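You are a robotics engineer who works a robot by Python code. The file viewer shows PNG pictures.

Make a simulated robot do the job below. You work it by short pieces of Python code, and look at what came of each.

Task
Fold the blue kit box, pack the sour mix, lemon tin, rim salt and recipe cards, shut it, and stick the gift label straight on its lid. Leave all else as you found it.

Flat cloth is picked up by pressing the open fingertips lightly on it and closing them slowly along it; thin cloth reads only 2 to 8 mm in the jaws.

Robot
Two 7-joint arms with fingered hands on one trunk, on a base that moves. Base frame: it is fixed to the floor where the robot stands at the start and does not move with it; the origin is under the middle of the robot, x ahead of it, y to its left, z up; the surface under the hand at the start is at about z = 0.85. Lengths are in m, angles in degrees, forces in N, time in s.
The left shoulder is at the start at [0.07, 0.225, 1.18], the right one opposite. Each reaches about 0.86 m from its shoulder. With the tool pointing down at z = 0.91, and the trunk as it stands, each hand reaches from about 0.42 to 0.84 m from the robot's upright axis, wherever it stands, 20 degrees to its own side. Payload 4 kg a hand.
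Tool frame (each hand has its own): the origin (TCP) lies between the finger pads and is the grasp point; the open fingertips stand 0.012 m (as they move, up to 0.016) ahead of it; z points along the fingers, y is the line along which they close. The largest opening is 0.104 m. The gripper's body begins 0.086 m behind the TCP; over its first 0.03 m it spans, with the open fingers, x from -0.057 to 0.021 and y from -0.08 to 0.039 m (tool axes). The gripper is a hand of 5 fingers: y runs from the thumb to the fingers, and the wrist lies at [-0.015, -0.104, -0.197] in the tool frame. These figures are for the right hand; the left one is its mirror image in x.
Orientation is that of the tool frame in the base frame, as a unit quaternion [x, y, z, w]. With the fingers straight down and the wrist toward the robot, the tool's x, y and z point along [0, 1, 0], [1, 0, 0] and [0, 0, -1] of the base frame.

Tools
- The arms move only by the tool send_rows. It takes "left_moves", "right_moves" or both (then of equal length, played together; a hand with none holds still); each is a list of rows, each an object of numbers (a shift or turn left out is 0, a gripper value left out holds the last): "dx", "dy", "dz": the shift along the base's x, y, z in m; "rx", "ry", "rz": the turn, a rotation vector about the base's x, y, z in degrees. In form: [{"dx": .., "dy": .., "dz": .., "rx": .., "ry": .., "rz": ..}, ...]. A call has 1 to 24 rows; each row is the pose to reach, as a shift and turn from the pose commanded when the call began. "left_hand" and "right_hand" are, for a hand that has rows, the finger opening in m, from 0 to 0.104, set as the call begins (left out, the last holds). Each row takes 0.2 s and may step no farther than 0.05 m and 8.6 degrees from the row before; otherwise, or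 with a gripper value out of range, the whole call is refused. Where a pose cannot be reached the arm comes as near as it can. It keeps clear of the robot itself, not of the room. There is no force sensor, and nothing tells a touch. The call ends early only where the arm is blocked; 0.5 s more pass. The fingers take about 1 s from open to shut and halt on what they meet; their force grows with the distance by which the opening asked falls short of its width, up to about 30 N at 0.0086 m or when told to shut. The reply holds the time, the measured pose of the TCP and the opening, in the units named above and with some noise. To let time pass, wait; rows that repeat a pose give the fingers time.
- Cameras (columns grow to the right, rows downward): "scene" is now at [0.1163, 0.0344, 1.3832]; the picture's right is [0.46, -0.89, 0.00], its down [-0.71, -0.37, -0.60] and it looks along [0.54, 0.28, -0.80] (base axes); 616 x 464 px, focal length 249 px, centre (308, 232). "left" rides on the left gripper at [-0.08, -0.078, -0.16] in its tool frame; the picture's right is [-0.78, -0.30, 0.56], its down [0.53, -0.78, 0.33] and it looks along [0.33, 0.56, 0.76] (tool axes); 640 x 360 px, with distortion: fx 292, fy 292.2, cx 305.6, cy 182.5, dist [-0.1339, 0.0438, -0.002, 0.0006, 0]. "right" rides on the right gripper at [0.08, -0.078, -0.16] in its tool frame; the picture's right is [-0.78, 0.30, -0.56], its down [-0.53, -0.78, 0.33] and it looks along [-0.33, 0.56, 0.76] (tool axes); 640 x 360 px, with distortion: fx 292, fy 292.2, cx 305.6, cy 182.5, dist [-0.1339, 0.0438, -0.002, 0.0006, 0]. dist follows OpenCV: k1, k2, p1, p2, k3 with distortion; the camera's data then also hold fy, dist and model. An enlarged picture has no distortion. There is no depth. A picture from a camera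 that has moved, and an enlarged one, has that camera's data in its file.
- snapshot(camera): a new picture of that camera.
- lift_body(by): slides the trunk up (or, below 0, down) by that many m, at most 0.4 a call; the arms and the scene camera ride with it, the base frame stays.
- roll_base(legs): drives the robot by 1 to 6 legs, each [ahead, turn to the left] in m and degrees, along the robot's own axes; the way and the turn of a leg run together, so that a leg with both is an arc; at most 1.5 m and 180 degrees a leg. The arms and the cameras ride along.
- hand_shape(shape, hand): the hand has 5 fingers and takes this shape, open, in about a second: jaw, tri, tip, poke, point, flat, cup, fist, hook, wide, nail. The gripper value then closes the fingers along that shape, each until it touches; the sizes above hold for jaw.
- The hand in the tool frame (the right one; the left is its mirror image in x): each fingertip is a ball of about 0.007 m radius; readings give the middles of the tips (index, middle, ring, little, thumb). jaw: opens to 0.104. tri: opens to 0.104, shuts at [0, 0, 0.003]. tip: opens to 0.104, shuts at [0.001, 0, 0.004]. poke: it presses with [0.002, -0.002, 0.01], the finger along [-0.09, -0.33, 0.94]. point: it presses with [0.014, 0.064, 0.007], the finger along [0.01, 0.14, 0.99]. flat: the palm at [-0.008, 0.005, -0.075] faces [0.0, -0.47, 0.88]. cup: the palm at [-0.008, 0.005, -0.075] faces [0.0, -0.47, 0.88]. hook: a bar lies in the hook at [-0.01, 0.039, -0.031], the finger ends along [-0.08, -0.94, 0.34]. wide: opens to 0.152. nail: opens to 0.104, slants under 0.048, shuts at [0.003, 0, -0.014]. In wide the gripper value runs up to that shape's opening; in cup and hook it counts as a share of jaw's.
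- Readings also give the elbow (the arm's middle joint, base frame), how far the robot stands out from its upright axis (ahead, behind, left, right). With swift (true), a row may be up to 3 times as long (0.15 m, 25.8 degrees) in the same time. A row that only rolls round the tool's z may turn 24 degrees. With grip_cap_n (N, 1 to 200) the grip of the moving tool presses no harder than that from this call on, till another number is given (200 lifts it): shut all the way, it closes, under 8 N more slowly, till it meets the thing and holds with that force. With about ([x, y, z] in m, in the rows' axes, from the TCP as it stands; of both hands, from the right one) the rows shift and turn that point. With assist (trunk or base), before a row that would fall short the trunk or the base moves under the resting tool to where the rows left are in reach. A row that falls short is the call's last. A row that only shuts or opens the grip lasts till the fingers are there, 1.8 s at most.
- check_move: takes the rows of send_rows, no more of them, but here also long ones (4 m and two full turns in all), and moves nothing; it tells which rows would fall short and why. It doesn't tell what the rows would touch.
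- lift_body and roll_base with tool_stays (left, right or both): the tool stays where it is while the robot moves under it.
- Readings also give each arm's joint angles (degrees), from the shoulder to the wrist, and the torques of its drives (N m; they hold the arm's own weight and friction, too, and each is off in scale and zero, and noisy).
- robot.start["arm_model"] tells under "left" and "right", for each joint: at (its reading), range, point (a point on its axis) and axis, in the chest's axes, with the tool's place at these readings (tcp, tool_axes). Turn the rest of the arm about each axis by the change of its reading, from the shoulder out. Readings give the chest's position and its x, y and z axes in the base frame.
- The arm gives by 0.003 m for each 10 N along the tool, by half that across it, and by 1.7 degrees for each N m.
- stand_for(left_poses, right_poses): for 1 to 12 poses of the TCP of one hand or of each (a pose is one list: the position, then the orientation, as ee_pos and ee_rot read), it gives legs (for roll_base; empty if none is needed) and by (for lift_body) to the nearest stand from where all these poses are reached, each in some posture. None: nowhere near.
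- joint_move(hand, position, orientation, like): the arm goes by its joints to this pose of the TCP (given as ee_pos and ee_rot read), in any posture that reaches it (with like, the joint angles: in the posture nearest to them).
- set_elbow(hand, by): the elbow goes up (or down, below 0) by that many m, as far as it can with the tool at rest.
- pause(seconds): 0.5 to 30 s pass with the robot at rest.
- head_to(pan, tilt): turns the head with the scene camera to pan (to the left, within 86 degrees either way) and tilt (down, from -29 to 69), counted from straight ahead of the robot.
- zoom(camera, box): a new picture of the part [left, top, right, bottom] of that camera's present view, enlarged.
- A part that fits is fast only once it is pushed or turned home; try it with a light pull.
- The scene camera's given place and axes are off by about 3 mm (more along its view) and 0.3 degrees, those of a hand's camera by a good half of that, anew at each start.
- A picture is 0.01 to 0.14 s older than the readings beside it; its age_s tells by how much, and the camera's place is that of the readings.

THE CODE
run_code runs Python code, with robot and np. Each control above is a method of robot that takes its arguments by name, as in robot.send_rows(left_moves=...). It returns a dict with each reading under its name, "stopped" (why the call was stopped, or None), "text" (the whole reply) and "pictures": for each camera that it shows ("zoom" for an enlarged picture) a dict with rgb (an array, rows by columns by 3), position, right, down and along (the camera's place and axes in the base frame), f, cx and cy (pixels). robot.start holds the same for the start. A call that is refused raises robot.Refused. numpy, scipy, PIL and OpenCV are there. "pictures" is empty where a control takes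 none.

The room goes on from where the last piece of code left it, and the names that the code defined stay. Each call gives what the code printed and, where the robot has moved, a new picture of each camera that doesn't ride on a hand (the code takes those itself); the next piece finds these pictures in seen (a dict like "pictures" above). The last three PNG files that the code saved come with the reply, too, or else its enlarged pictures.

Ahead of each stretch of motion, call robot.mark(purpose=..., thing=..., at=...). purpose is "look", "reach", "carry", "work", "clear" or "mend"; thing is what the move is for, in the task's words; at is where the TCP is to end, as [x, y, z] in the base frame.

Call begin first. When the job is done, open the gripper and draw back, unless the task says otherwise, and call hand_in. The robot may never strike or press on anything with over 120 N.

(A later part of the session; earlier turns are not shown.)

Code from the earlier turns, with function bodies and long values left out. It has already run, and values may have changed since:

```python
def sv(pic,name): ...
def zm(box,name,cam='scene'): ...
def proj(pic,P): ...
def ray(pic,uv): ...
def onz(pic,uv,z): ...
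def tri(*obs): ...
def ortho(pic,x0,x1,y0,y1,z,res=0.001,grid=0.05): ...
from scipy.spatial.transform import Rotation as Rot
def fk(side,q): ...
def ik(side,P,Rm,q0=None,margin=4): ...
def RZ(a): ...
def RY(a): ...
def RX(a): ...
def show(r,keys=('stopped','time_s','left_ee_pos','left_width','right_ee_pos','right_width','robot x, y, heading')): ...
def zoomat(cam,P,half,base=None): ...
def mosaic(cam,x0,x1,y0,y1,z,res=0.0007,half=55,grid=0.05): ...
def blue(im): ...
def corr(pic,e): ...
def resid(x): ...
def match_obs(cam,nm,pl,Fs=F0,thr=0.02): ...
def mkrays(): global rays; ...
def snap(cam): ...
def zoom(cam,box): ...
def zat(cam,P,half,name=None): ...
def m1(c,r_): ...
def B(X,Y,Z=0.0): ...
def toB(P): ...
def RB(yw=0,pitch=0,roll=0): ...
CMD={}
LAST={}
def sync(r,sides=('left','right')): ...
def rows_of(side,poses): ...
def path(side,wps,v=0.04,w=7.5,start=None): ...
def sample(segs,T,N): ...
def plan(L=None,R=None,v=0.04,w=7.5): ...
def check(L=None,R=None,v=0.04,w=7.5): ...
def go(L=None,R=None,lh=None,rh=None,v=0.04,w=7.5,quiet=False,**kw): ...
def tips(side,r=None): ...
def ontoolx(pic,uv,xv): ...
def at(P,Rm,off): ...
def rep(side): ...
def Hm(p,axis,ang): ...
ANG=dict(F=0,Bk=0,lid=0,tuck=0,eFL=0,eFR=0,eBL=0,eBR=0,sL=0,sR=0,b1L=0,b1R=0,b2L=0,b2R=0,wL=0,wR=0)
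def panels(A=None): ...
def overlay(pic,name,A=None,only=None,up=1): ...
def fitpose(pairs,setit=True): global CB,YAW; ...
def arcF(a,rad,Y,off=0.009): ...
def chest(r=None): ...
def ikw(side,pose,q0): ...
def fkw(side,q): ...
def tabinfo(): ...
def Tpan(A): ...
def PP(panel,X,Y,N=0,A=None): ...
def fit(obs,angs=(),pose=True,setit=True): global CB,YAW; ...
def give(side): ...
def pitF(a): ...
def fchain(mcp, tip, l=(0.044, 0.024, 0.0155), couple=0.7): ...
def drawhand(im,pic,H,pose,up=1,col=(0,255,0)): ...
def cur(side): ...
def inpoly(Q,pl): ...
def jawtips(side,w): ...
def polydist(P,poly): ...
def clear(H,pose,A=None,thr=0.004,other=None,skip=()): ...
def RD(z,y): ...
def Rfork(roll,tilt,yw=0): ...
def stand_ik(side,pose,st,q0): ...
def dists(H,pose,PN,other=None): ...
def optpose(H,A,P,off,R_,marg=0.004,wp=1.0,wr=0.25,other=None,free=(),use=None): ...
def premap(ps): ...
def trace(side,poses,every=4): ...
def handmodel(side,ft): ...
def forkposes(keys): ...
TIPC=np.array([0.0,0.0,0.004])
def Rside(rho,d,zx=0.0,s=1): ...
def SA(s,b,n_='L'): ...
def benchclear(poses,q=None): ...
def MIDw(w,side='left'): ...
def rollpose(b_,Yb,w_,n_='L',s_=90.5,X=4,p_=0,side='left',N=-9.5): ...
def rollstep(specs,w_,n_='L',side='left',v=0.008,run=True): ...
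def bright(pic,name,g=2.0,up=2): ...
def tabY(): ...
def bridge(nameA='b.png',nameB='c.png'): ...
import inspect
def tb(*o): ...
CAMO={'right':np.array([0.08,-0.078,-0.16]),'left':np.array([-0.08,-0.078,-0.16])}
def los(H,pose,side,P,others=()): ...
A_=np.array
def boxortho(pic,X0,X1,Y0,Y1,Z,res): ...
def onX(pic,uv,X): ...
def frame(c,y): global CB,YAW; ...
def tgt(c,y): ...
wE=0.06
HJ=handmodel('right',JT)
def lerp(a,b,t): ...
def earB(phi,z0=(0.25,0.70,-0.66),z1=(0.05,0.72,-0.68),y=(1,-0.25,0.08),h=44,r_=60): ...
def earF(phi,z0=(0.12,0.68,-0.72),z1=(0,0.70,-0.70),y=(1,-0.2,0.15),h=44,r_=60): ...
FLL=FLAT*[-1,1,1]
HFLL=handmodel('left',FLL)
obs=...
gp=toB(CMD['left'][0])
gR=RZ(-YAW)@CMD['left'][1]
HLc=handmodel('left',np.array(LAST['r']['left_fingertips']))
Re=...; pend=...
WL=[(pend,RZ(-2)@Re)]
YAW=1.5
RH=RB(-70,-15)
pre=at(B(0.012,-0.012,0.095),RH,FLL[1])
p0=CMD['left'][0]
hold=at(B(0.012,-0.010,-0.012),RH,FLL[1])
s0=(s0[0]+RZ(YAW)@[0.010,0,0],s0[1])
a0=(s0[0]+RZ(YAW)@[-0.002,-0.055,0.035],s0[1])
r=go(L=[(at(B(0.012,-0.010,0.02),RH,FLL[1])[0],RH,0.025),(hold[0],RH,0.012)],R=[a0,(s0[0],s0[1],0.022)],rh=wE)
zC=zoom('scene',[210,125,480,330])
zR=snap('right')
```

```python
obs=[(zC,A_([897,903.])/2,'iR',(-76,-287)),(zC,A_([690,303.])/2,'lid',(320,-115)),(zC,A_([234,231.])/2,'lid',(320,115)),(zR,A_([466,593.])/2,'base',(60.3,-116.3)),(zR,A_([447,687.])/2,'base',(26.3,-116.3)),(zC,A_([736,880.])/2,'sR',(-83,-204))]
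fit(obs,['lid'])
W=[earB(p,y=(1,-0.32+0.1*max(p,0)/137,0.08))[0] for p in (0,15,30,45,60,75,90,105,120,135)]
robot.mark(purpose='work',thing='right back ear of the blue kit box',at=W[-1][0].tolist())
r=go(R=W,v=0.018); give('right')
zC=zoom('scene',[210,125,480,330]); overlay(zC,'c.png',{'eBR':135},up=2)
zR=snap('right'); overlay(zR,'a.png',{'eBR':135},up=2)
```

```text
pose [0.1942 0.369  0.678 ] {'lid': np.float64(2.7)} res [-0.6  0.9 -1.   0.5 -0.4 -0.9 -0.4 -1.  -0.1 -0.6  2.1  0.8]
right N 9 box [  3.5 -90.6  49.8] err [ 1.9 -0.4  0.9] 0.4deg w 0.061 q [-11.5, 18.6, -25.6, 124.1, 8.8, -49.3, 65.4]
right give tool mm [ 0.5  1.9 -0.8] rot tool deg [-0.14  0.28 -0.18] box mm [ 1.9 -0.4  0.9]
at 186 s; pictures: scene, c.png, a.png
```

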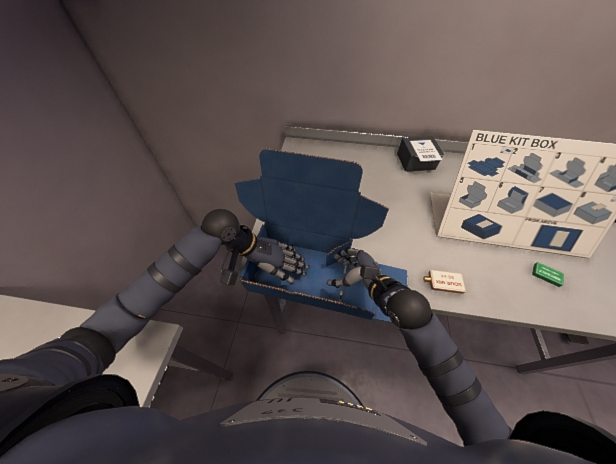

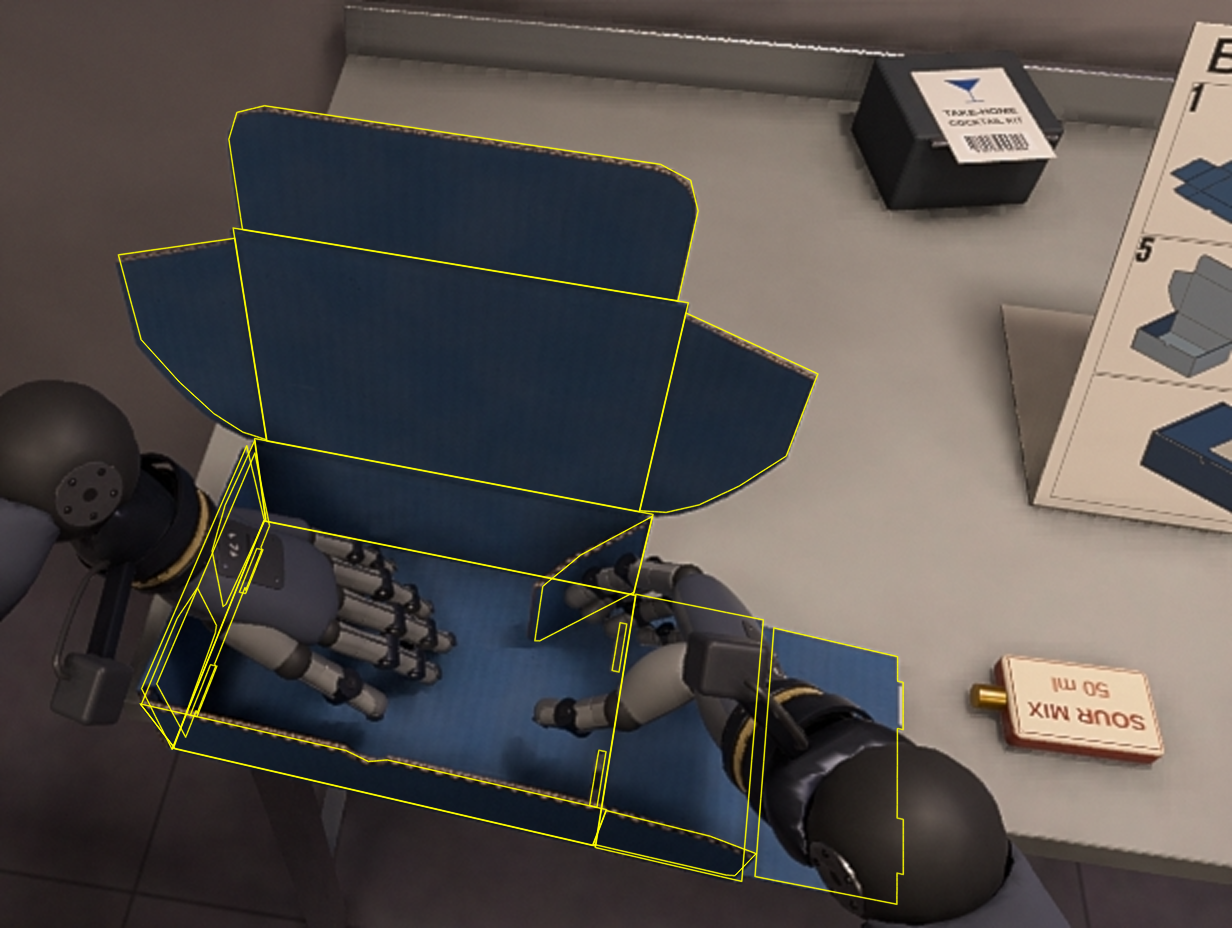

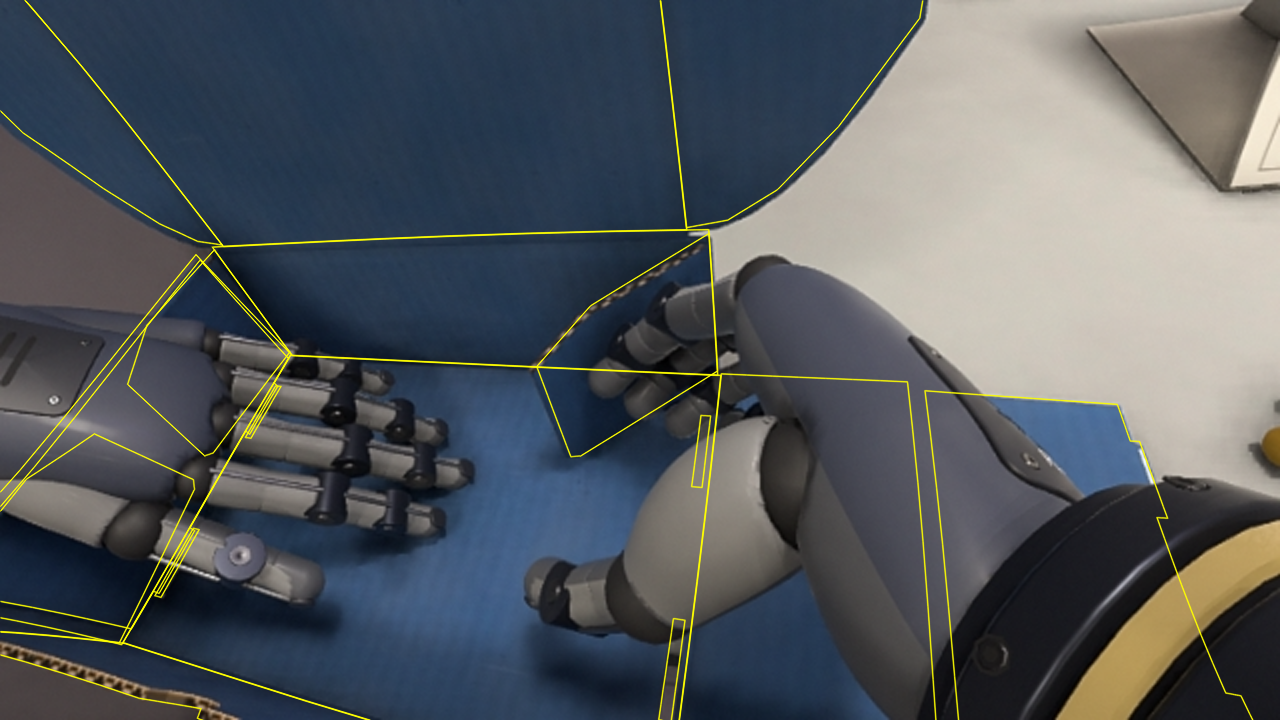

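```python
ANG['eBR']=88
f0,A=earF(-8); f0=(f0[0]+RZ(YAW)@[-0.008,0,0],f0[1]); Rf=f0[1]
c0=CMD['right']
Wr=[(c0[0]+RZ(YAW)@[-0.004,-0.070,0.004],c0[1],0.03),(B(-0.022,-0.212,0.066),Rf),(B(-0.072,-0.222,0.068),Rf,0.03),(f0[0],Rf,0.025)]
for p in plan(None,Wr,v=0.01)['right'][3:]:
    c=clear(HJ,p,{},0.007)
    if c: print(np.round(toB(p[0])*1000),c)
check(R=Wr); trace('right',Wr,1)
```

```text
8 rows; every row is in reach
right fingertips at the last pose, as now bent (base frame): [[0.161, 0.184, 0.903], [0.161, 0.172, 0.891], [0.161, 0.157, 0.881], [0.161, 0.138, 0.881], [0.086, 0.187, 0.895]]
0 [-17.  31. -18. 128.  19. -44.  66.] 0.0
1 [-29.  37. -10. 134.  18. -38.  65.] 0.0
2 [-42.  36.  -6. 139.  14. -33.  64.] 0.0
3 [-38.  29. -13. 136.   8. -34.  61.] 0.0
at 186 s; pictures: scene
```

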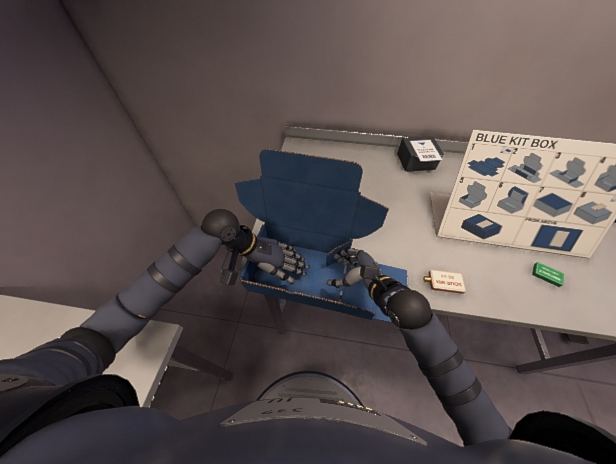

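```python
robot.mark(purpose='reach',thing='right front ear of the blue kit box',at=f0[0].tolist())
r=go(R=Wr)
zC=zoom('scene',[210,125,480,330]); overlay(zC,'c.png',up=2)
zR=snap('right'); overlay(zR,'a.png',up=2)
```

```text
right N 8 box [ -73.2 -185.7   46.6] err [1.2 1.8 0.4] 0.4deg w 0.0614 q [-37.3, 29.8, -13.3, 135.6, 7.8, -33.8, 62.6]
at 188 s; pictures: scene, c.png, a.png
```

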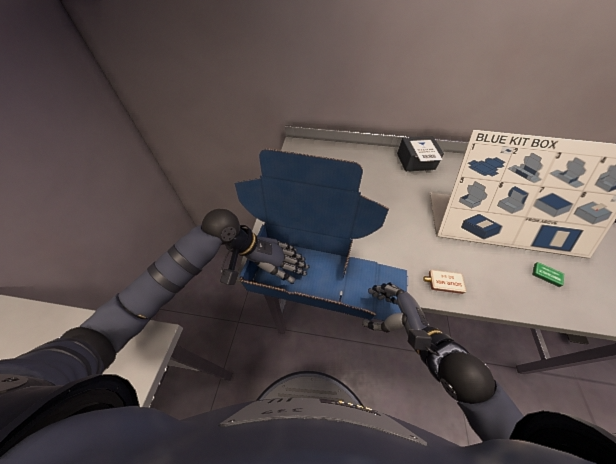

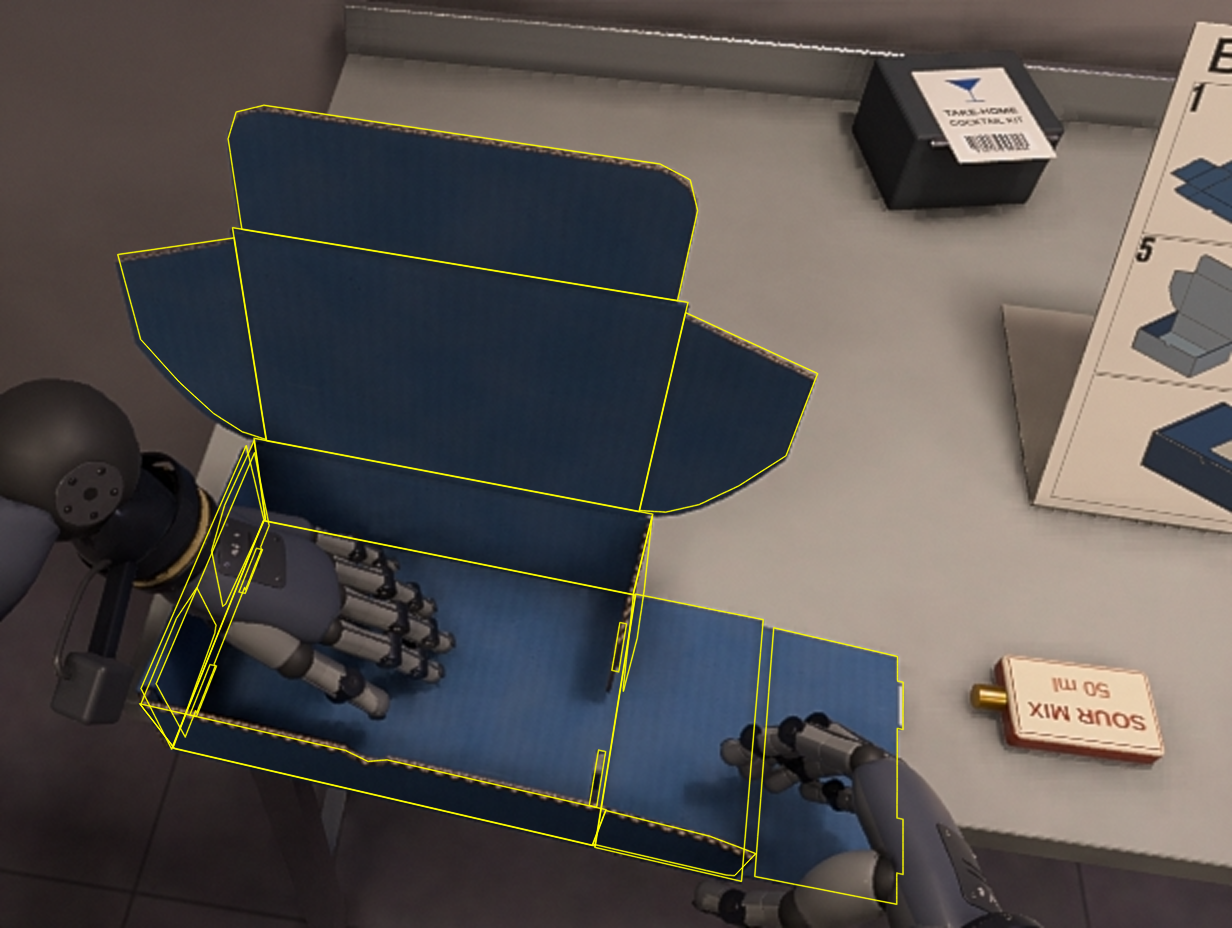

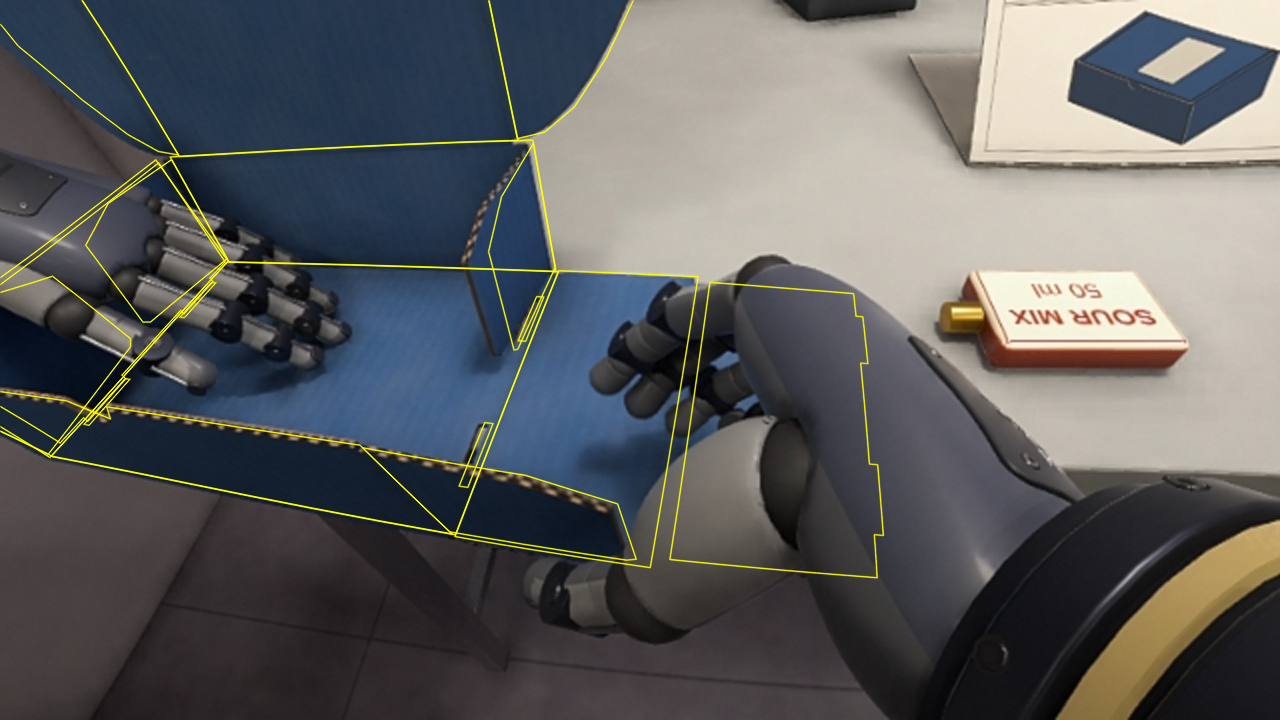

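```python
ANG['eBR']=97
W=[earF(p)[0] for p in (0,15,30,45,60,75,90,105,118,130)]
robot.mark(purpose='work',thing='right front ear of the blue kit box',at=W[-1][0].tolist())
r=go(R=W,v=0.018); give('right')
zC=zoom('scene',[210,125,480,330]); overlay(zC,'c.png',{'eFR':130},up=2)
zR=snap('right'); overlay(zR,'a.png',{'eFR':130},up=2)
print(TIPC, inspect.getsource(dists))
```

```text
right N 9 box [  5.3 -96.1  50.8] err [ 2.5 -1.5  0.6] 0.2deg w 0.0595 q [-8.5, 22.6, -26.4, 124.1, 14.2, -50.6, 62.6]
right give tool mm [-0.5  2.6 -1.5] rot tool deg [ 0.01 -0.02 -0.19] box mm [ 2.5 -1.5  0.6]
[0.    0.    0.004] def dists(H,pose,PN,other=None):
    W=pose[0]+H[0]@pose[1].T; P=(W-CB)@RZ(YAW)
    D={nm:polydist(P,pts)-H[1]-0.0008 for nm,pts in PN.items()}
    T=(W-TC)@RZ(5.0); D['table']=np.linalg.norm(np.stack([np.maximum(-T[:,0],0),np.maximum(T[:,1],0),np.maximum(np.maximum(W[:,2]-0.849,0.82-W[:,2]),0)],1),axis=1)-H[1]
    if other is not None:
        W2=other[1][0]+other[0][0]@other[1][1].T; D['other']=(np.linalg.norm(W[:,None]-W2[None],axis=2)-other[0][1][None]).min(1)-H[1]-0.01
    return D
at 190 s; pictures: scene, c.png, a.png
```

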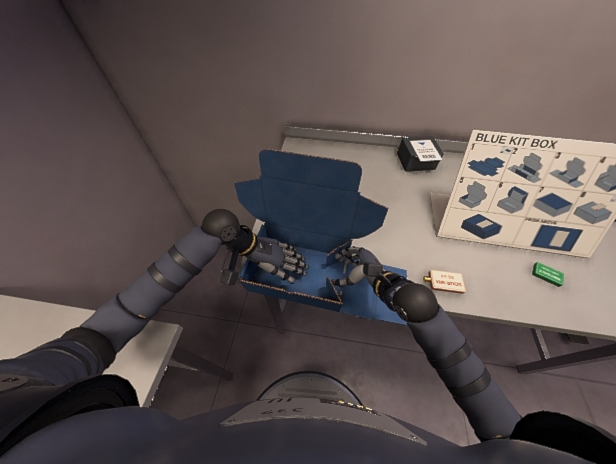

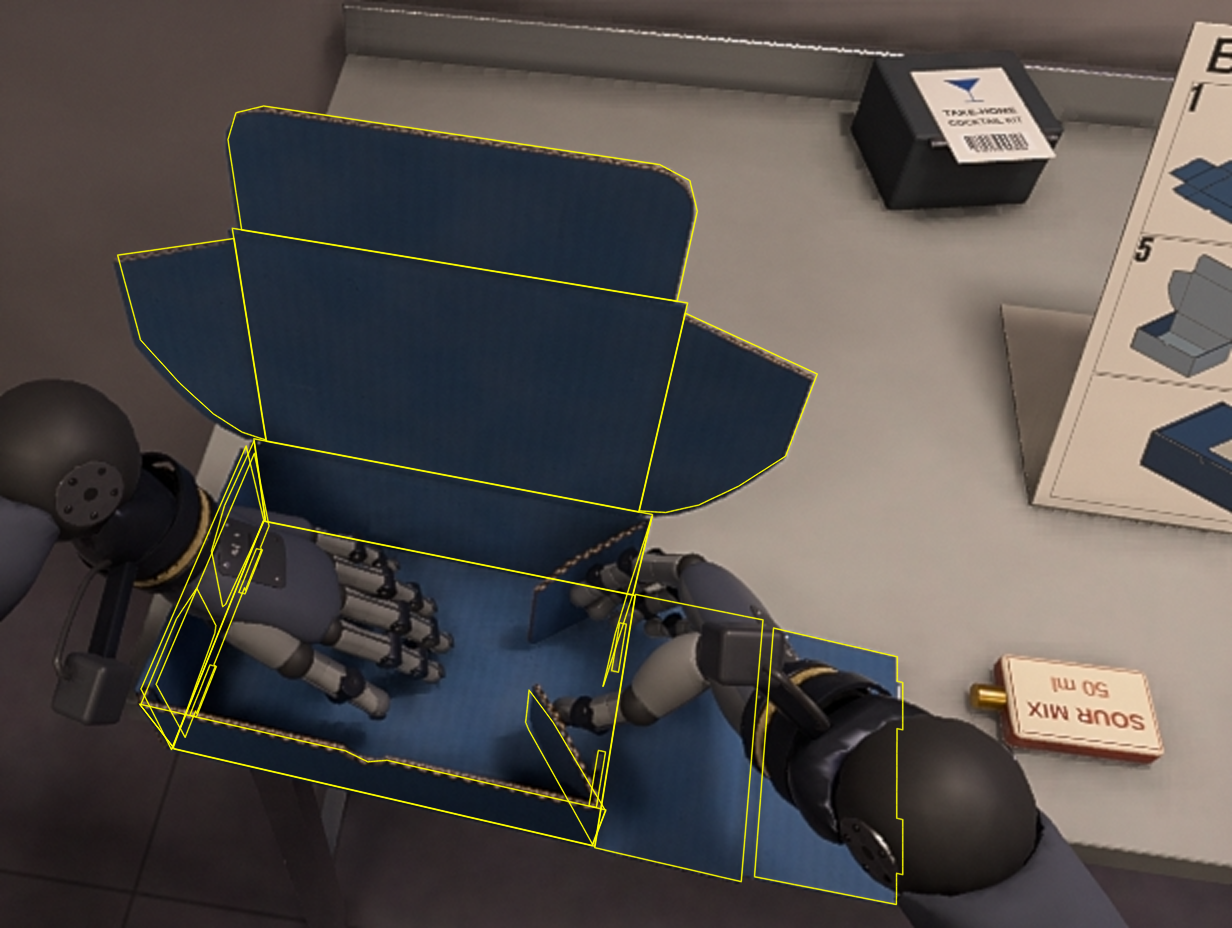

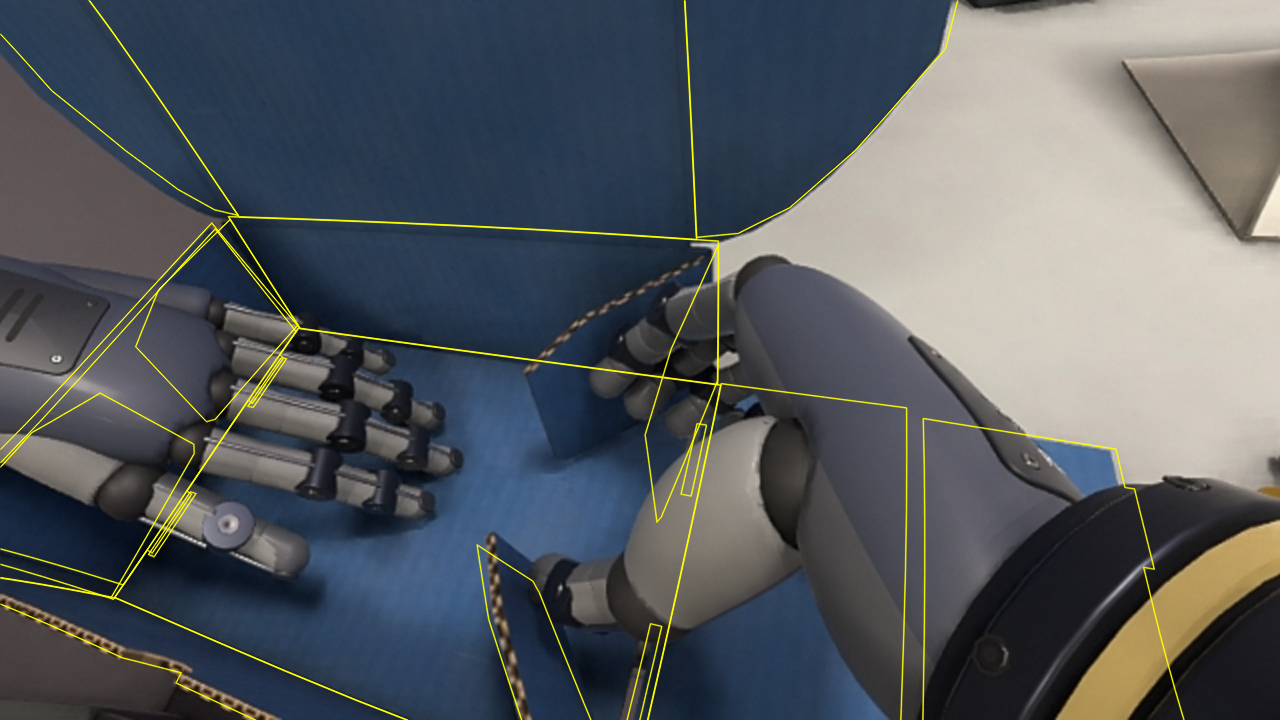

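```python
ANG.update(eFR=90,eBR=97)
HB=handmodel('right',jawtips('right',0.0)); OTH=(HFLL,(np.array(LAST['r']['left_ee_pos']),Rot.from_quat(LAST['r']['left_ee_rot']).as_matrix()))
KF=[(0,0,-60,-270,(0.50,0.85,-0.15),(0.70,-0.5,-0.5)),
    (8,6,-58,-270,(0.48,0.85,-0.20),(0.75,-0.5,-0.42)),
    (18,14,-54,-268,(0.45,0.85,-0.27),(0.85,-0.48,-0.2)),
    (30,24,-48,-266,(0.38,0.85,-0.36),(0.9,-0.35,0.1)),
    (45,34,-40,-264,(0.30,0.85,-0.45),(0.9,-0.15,0.35)),
    (60,38,-32,-262,(0.22,0.82,-0.53),(0.8,0.15,0.55)),
    (75,40,-25,-262,(0.15,0.75,-0.64),(0.6,0.45,0.62)),
    (90,42,-18,-262,(0.10,0.62,-0.78),(0.35,0.72,0.6))]
q=LAST['r']['right_joint angles']; KP=[]
for s,b,X,Yb,z,y in KF:
    A=SA(s,b,'R'); P=PP('iR',X,Yb,-12,A); R_=RD(z,y)
    ps,x=optpose(HB,A,P,TIPC,R_,marg=0.005,free=('i3','m3','t3','r3'),use=('iR','sR','F','eFR','wR','base'))
    q,e=ikw('right',ps,q); KP.append(ps)
    print(s,b,np.round(toB(ps[0])*1000),np.round(x,0),np.round(q),round(e,2),clear(HB,ps,A,0.007,OTH))
```

```text
0 0 [ -64. -273.  -14.] [ -1.  -0.  -2.   4. -11.  -3.] [-43.  25. -11. 105.  32.  20.  92.] 0.0 iR:t3=0 iR:i3=3 iR:t2=4 iR:i2=5
8 6 [ -62. -274.   14.] [ -2.  -0.  -1.   3. -12.  -2.] [-46.  25.  -7. 111.  29.  17.  87.] 0.0 iR:t3=0 iR:i3=2 iR:t2=4 iR:i2=6
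18 14 [ -56. -265.   47.] [-1. -1. -1.  4. -8.  3.] [-47.  29.  -5. 117.  24.  13.  82.] 0.0 iR:t3=2 iR:i3=2 iR:t2=4 iR:i2=6
30 24 [ -50. -244.   83.] [0. 0. 0. 0. 0. 0.] [-48.  28.  -2. 128.  16.  -0.  74.] 0.0 iR:i3=0 iR:t3=2 iR:i2=5 iR:t2=7
45 34 [ -41. -210.  114.] [0. 0. 0. 0. 0. 0.] [-41.  36.  -7. 131.  10.  -1.  68.] 0.0 iR:i3=0 iR:t3=3 iR:i2=6
60 38 [ -33. -174.  130.] [0. 0. 0. 0. 0. 0.] [-29.  47. -16. 130.   5.   1.  63.] 0.0 iR:i3=0 iR:t3=5 iR:i2=6
75 40 [ -26. -137.  138.] [0. 0. 0. 0. 0. 0.] [ -5.  58. -37. 129.   2.  -0.  60.] 0.0 iR:i3=1 iR:t3=5 iR:m3=6
90 42 [ -18. -100.  135.] [0. 0. 0. 0. 0. 0.] [ 42.  62. -79. 126.   8.  -4.  54.] 0.0 iR:i3=2 iR:t3=5 iR:m3=5
at 190 s; pictures: none, as the robot has not moved
```

```python
def tryKF(KF,N=-12):
    q=LAST['r']['right_joint angles']; KP=[]
    for s,b,X,Yb,rho,d,zx in KF:
        A=SA(s,b,'R'); P=PP('iR',X,Yb,N,A); R_=Rside(rho,d,zx,-1)
        ps,x=optpose(HB,A,P,TIPC,R_,marg=0.005,free=('i3','m3','t3','r3'),use=('iR','sR','F','eFR','wR','base'))
        q,e=ikw('right',ps,q); KP.append(ps)
        print(s,b,np.round(toB(ps[0])*1000),np.round(x,0),np.round(q),round(e,2),clear(HB,ps,A,0.007,OTH))
    return KP
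print(np.round(RZ(-YAW)@Rside(20,5,0.2,-1),2))
KF=[(0,0,-60,-272,25,-8,0.25),(8,6,-58,-272,30,0,0.22),(18,14,-54,-270,45,10,0.2),(30,24,-48,-267,65,22,0.15),(45,34,-40,-264,90,35,0.1),(60,38,-32,-262,115,45,0.1),(75,40,-25,-262,140,55,0.1),(90,42,-18,-262,160,62,0.1)]
KP=tryKF(KF)
```

```text
[[ 0.92  0.33  0.2 ]
 [-0.15 -0.15  0.98]
 [ 0.35 -0.93 -0.09]]
0 0 [ -61. -277.  -17.] [ 0. -1. -3. 15. -7.  4.] [-27.  15.  14.  86. 111. -70.  41.] 0.0 iR:t3=-1 iR:t2=5
8 6 [ -59. -277.   12.] [-0. -1. -2. 11. -4.  3.] [-33.  17.  16. 102.  99. -61.  49.] 0.0 iR:t3=-1 iR:t2=5 table:i2=5 table:i1=5
18 14 [ -54. -268.   48.] [ 0. -1. -1.  7. -2.  6.] [-37.  17.  17. 117.  85. -54.  48.] 0.0 iR:t3=0 iR:t2=4 iR:i3=6
30 24 [ -49. -245.   84.] [ 0. -0. -0.  1. -0.  1.] [-39.  12.  15. 132.  61. -49.  44.] 0.0 iR:t3=1 iR:i3=2 iR:t2=5
45 34 [ -40. -210.  114.] [ 0. -0. -0.  0.  0. -0.] [-35.  17.   8. 138.  51. -45.  29.] 0.0 iR:i3=0 iR:t3=3 iR:i2=5
60 38 [ -33. -174.  131.] [ 0. -1.  0.  3. -0. -2.] [-30.  25.  -1. 137.  53. -36.  11.] 0.0 iR:i3=0 iR:i2=5 iR:t3=6
75 40 [ -25. -138.  138.] [ 0. -1.  0.  5. -0. -1.] [-16.  35. -12. 134.  60. -36.  -9.] 0.0 iR:i3=1 iR:i2=5 iR:t3=7 iR:m3=7
90 42 [-18. -99. 136.] [ 0. -0.  0.  1.  0.  0.] [  3.  36. -24. 129.  61. -50. -19.] 0.0 iR:i3=1 iR:m3=4 iR:i2=5 iR:t3=6
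at 190 s; pictures: none, as the robot has not moved
```

```python
c0=CMD['right']
def slerp(Ra,Rb,t): return Rot.from_rotvec(t*Rot.from_matrix(Rb@Ra.T).as_rotvec()).as_matrix()@Ra
k0=(KP[0][0]+[0,0,-0.003],KP[0][1])
Wa=[(B(-0.005,-0.175,0.062),c0[1],0.03),(B(-0.06,-0.265,0.07),slerp(c0[1],k0[1],0.4)),(B(-0.10,-0.305,0.025),slerp(c0[1],k0[1],0.8)),(k0[0]+RZ(YAW)@[-0.018,-0.028,-0.006],k0[1]),(k0[0],k0[1],0.015)]
for p in plan(None,Wa,v=0.012,w=3)['right'][6:]:
    c=clear(HB,p,{},0.007)
    if c: print(np.round(toB(p[0])*1000),c)
check(R=Wa); trace('right',Wa,1)
for ps in (Wa[2],Wa[3],k0): print('cam',np.round(ps[0]+ps[1]@CAMO['right'],3),'wrist',np.round(ps[0]+ps[1]@[-0.015,-0.104,-0.197],3))
```

```text
[ -88. -305.   -4.] iR:i3=7
[ -68. -289.  -22.] iR:t3=6
[ -61. -277.  -20.] iR:t3=2 iR:t2=6
18 rows; every row is in reach
right fingertips at the last pose, as now bent (base frame): [[0.163, 0.104, 0.807], [0.148, 0.11, 0.8], [0.134, 0.113, 0.791], [0.12, 0.106, 0.778], [0.121, 0.084, 0.864]]
0 [-17.  37. -17. 130.  26. -44.  63.] 0.0
1 [-41.  43.   7. 123.  90. -34.  39.] 0.0
2 [-41.  29.  12. 102. 118. -57.  30.] 0.0
3 [-30.  25.   7.  83. 125. -65.  33.] 0.0
4 [-28.  24.   4.  85. 122. -61.  36.] 0.0
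cam [ 0.106 -0.116  0.954] wrist [ 0.017 -0.143  0.906]
cam [ 0.127 -0.129  0.858] wrist [ 0.027 -0.14   0.825]
cam [ 0.144 -0.101  0.864] wrist [ 0.045 -0.112  0.831]
at 190 s; pictures: scene
```

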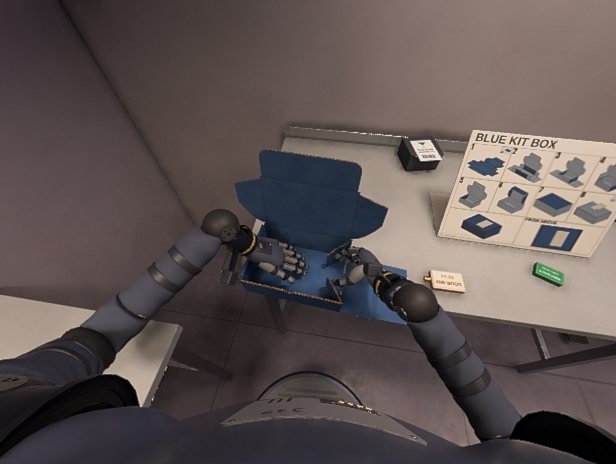

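```python
robot.mark(purpose='reach',thing='right side panel of the blue kit box',at=k0[0].tolist())
r=go(R=Wa[:1],quiet=True)
r=go(R=Wa[1:],rh=0.0); rep('right')
zC=zoom('scene',[280,200,480,360]); overlay(zC,'c.png',up=2)
zL=snap('left'); overlay(zL,'a.png',up=2)
```

```text
right N 15 box [ -58.6 -276.9  -17.2] err [ 2.  -0.3  2.5] 0.1deg w 0.0 q [6.7, 60.9, -75.8, 85.3, 30.0, 48.6, 159.8]
right tips box [[-50.3, -273.3, -16.2], [-60.3, -276.8, -17.1]] tool [[0.0063, 0.0044, 0.0049], [-0.0014, -0.0009, -0.0001]] tq [3.99, 10.93, 3.19, 3.04, 0.15, 1.02, -0.23]
at 195 s; pictures: scene, c.png, a.png
```

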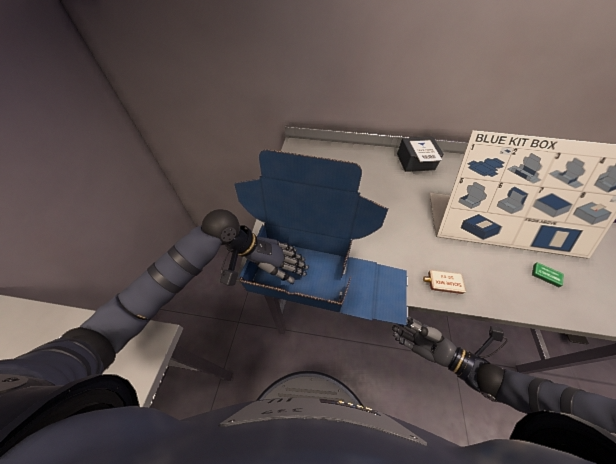

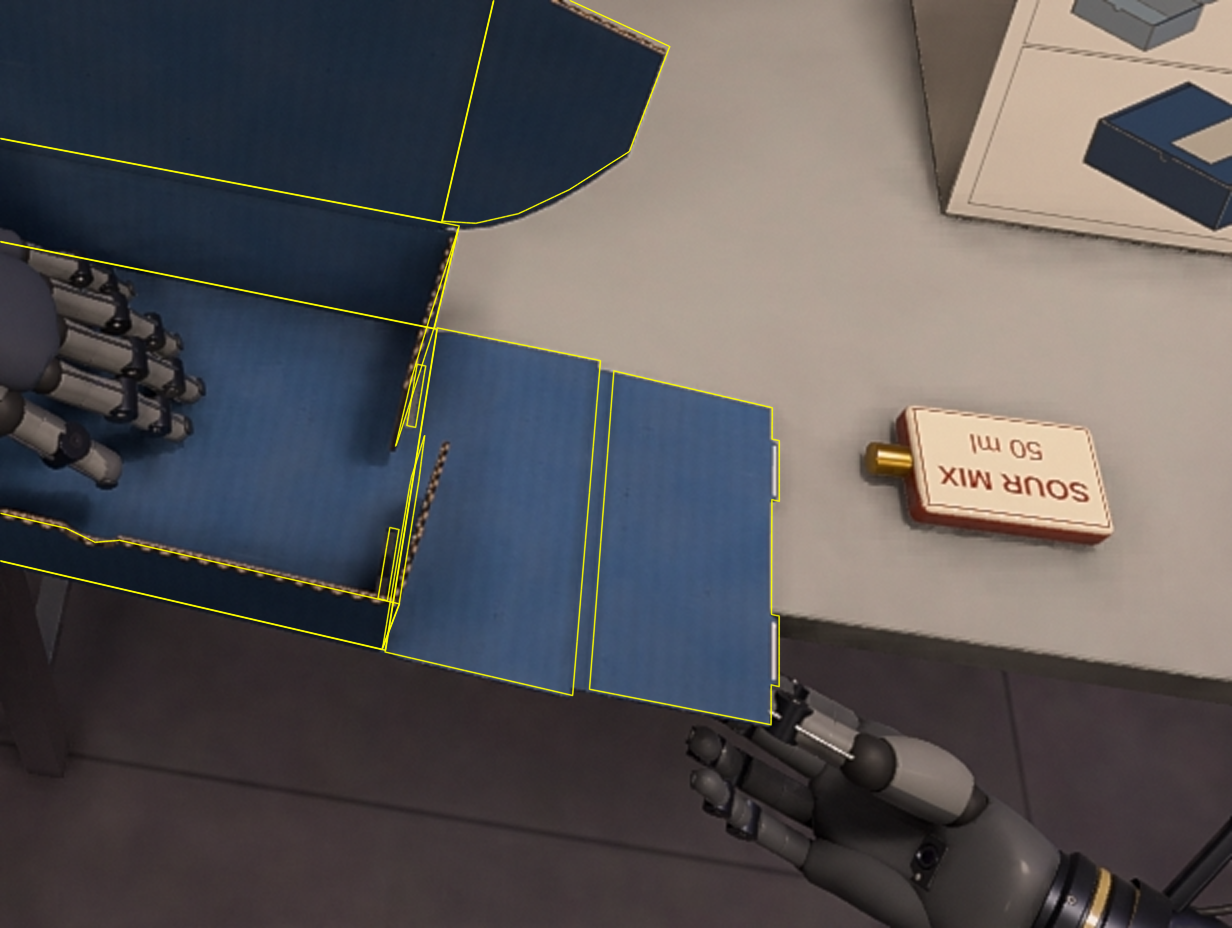

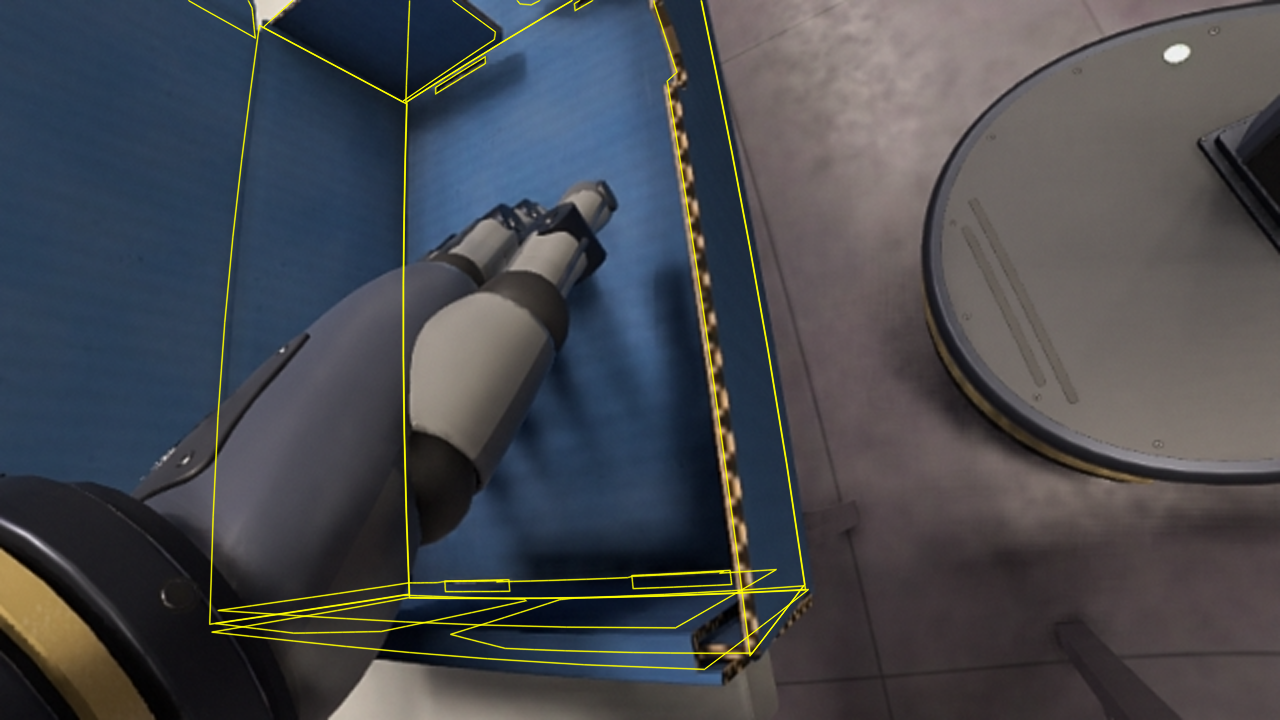

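```python
ANG['eFR']=84
trace('right',KP[1:],1)
robot.mark(purpose='work',thing='right side panel of the blue kit box',at=KP[-1][0].tolist())
r=go(R=KP[1:5],v=0.022); give('right'); give('left')
zC=zoom('scene',[250,170,450,350]); overlay(zC,'c.png',SA(45,34,'R'),up=2)
zR=snap('right'); overlay(zR,'a.png',SA(45,34,'R'),up=2)
```

```text
0 [  3.  71. -70. 102.  38.  32. 146.] 0.0
1 [ -9.  77. -54. 117.  64.  18. 103.] 0.0
2 [  4.  80. -66. 132. 126.  29.  19.] 0.0
3 [ 14.  78. -70. 137. 137.  33. -20.] 0.0
4 [ 20.  73. -72. 136. 132.  30. -40.] 0.0
5 [ 40.  69. -84. 133. 140.  18. -65.] 0.0
6 [  80.   57. -117.  129.  158.   15.  -85.] 0.0
right N 13 box [ -38.  -209.9  115.5] err [ 2.4 -0.2  1.3] 0.1deg w 0.0 q [0.0, 76.7, -53.9, 138.1, 142.1, 30.6, -26.6]
right give tool mm [ 1.   2.5 -0.7] rot tool deg [-0.07  0.01 -0.02] box mm [ 2.4 -0.3  1.3]
left give tool mm [  2.    2.7 -12.3] rot tool deg [-4.1   1.   -0.17] box mm [ 4.  -4.7 11.2]
at 198 s; pictures: scene, c.png, a.png
```

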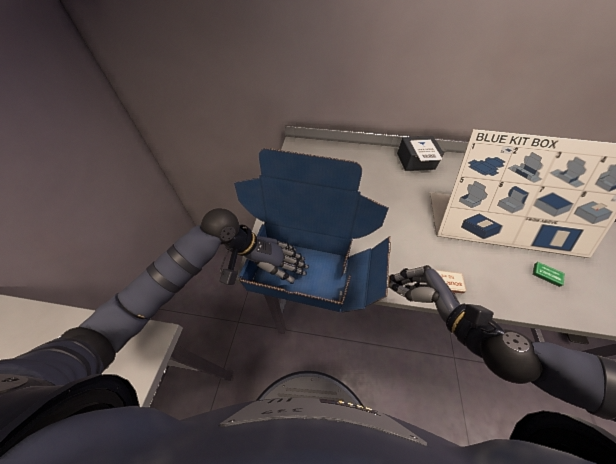

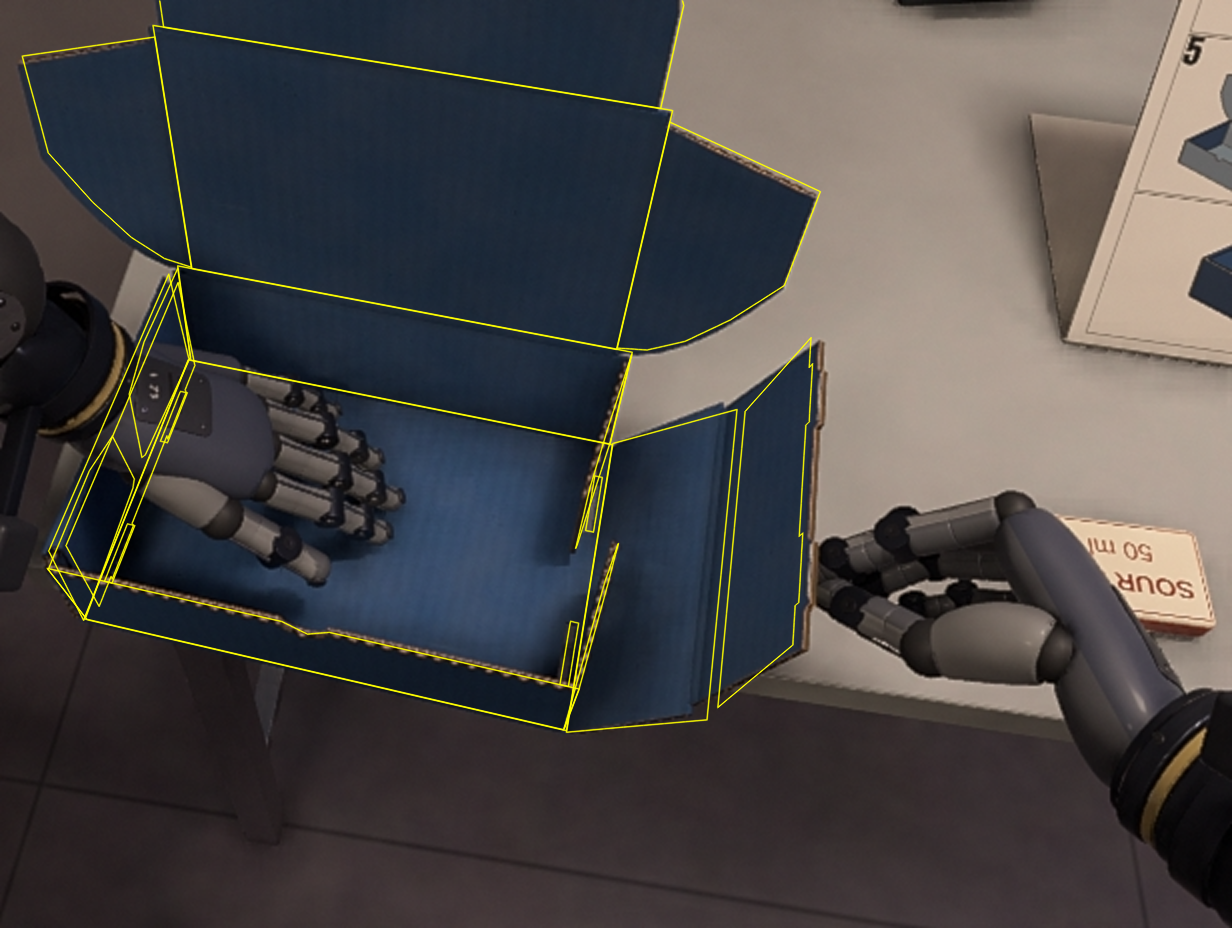

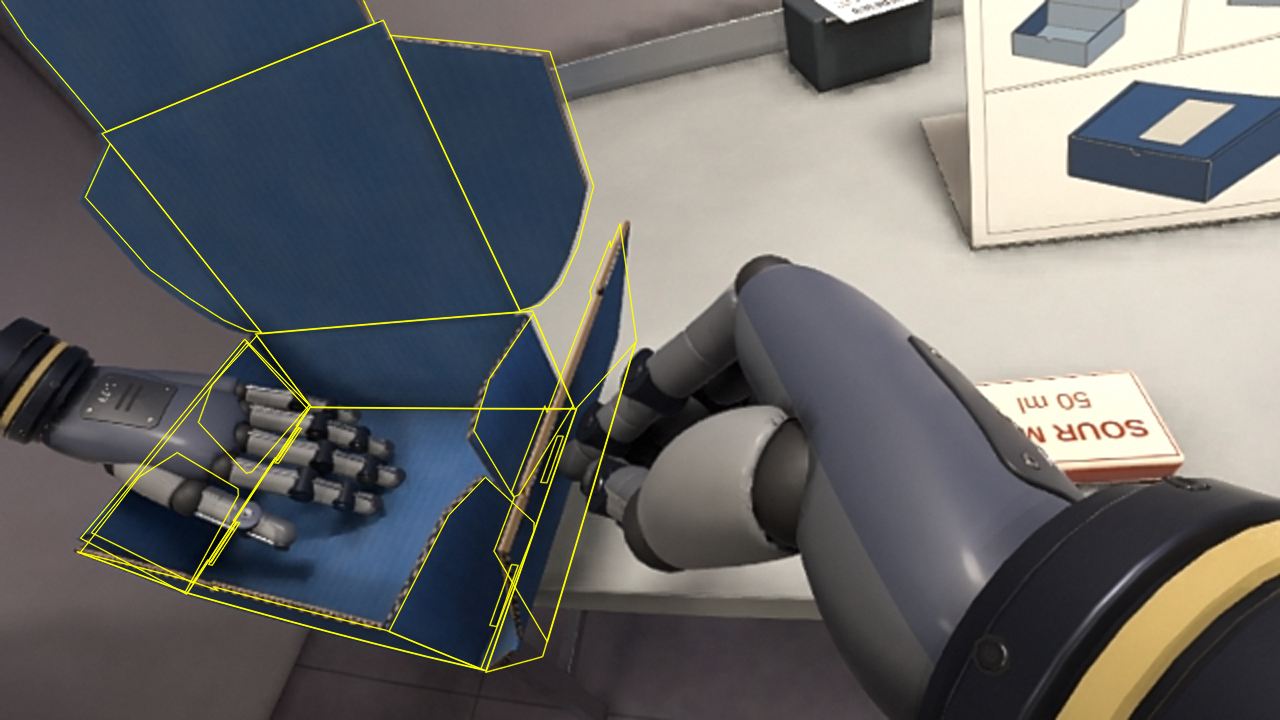

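```python
obs=[(zC,A_([822,343.])/2,'iR',(76,-287)),(zC,A_([806,650.])/2,'iR',(-76,-287)),(zC,A_([722,403.])/2,'sR',(83,-203)),(zC,A_([692,714.])/2,'sR',(-83,-203)),(zR,A_([627,222.])/2,'iR',(76,-287)),(zR,A_([503,556.])/2,'iR',(-76,-287))]
ANG.update(SA(48,28,'R')); fit(obs,['sR','b1R'],pose=False)
wR=0.065; JT=jawtips('right',wR); HJ=handmodel('right',JT)
KF=[(52,27,-6,-261,95,37,0.1),(63,30,-6,-261,116,45,0.1),(76,34,-7,-261,140,55,0.08),(90.5,42,-8,-261,162,62,0.05),(90.5,65,-10,-262,175,68,0),(90.5,88,-10,-263,180,75,0),(90.5,108,-10,-265,180,82,0),(90.5,128,-10,-267,180,88,0),(90.5,146,-10,-269,180,90,0),(90.5,162,-10,-270,180,90,0)]
q=LAST['r']['right_joint angles']; KP2=[]
for s,b,X,Yb,rho,d,zx in KF:
    A=SA(s,b,'R'); ps=at(PP('iR',X,Yb,-9,A),Rside(rho,d,zx,-1),JT[0]); q,e=ikw('right',ps,q); KP2.append(ps)
    print(s,b,np.round(toB(ps[0])*1000),'thumb',np.round(toB(ps[0]+ps[1]@JT[4])*1000),np.round(q),round(e,2),clear(HJ,ps,A,0.007,OTH))
r=check(R=KP2+[(B(0,-0.1235,0.021),RB(90,0))],v=0.02); print(r['text'])
```

```text
pose [0.1942 0.369  0.678 ] {'sR': np.float64(50.3), 'b1R': np.float64(10.3)} res [ 0.1 -2.6 -0.1 -1.6  1.3  0.4  0.1 -0.1  1.1 -1.   1.1 -1.5]
52 27 [ -45. -201.  109.] thumb [ -85. -197.  102.] [  0.  75. -55. 137. 139.  30. -31.] 0.0 iR:i3=1
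63 30 [ -39. -185.  112.] thumb [ -75. -193.   95.] [  8.  73. -59. 135. 136.  23. -48.] 0.0 iR:i3=1
76 34 [ -28. -165.  117.] thumb [ -54. -187.   95.] [ 39.  73. -82. 132. 152.  13. -77.] 0.0 iR:i3=1
90.5 42 [ -15. -131.  114.] thumb [ -27. -163.   93.] [  77.   62. -115.  125.  155.    4.  -85.] 0.0 iR:i3=1 iR:m3=3
90.5 65 [  -7. -117.  104.] thumb [ -11. -153.   86.] [  89.   53. -125.  118.  153.   -5.  -83.] 0.0 iR:i3=1 iR:m3=1 iR:r3=5
90.5 88 [  -4. -107.   89.] thumb [  -4. -146.   76.] [  97.   43. -134.  116.  153.   -5.  -80.] 0.0 iR:i3=1 iR:m3=1 iR:r3=5
90.5 108 [  -4. -105.   74.] thumb [  -4. -144.   66.] [ 103.   33. -142.  115.  157.   -1.  -77.] 0.0 iR:i3=1 iR:m3=1 iR:r3=5 eFR:t3=7
90.5 128 [  -4. -108.   59.] thumb [  -4. -149.   54.] [  94.   37. -130.  113.   81.  -16.   -5.] 0.0 iR:i3=1 iR:m3=1 iR:r3=4
90.5 146 [  -4. -118.   44.] thumb [  -4. -158.   41.] [  93.   37. -131.  112.   79.  -17.   -4.] 0.0 iR:i3=1 iR:m3=1 iR:r3=4
90.5 162 [  -4. -130.   33.] thumb [  -4. -171.   30.] [  93.   38. -132.  112.   80.  -15.   -7.] 0.0 iR:i3=1 iR:m3=1 iR:r3=3 iR:l3=6
18 rows; every row is in reach
right fingertips at the last pose, as now bent (base frame): [[0.193, 0.248, 0.87], [0.209, 0.25, 0.87], [0.225, 0.25, 0.874], [0.239, 0.251, 0.886], [0.201, 0.247, 0.874]]
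every row is in reach
right fingertips at the last pose, as now bent (base frame): [[0.193, 0.248, 0.87], [0.209, 0.25, 0.87], [0.225, 0.25, 0.874], [0.239, 0.251, 0.886], [0.201, 0.247, 0.874]]
at 198 s; pictures: scene
```

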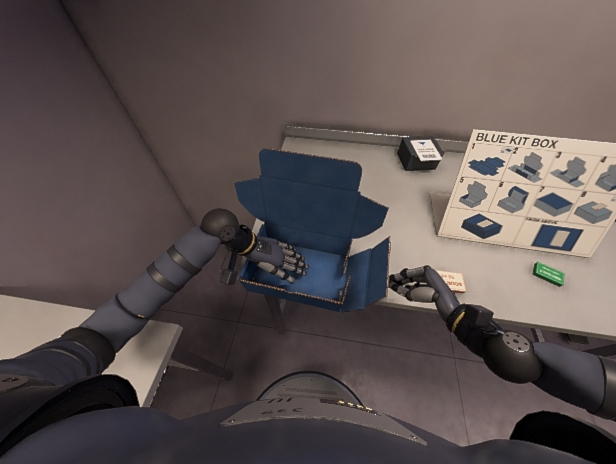

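```python
robot.mark(purpose='work',thing='right side panel of the blue kit box',at=KP2[5][0].tolist())
r=go(R=KP2[:6],rh=wR,v=0.016); give('right'); give('left'); print(r['right_elbow'])
A=SA(90,88,'R')
zC=zoom('scene',[250,170,450,350]); overlay(zC,'c.png',A,up=2)
zL=snap('left'); overlay(zL,'a.png',A,up=2)
zR=snap('right'); overlay(zR,'b.png',A,up=2)
```

```text
right N 14 box [  -1.8 -107.8   90.8] err [ 2.2 -0.6  1.6] 0.2deg w 0.0663 q [95.9, 43.7, -132.2, 115.1, 145.6, -5.4, -73.4]
right give tool mm [-2.2 -0.2 -1.7] rot tool deg [-0.17 -0.09 -0.03] box mm [ 2.2 -0.6  1.6]
left give tool mm [  1.6   2.4 -12.2] rot tool deg [-3.98  1.03 -0.17] box mm [ 3.5 -4.5 11.2]
[0.1671, -0.1358, 1.2922]
at 202 s; pictures: scene, c.png, a.png, b.png
```

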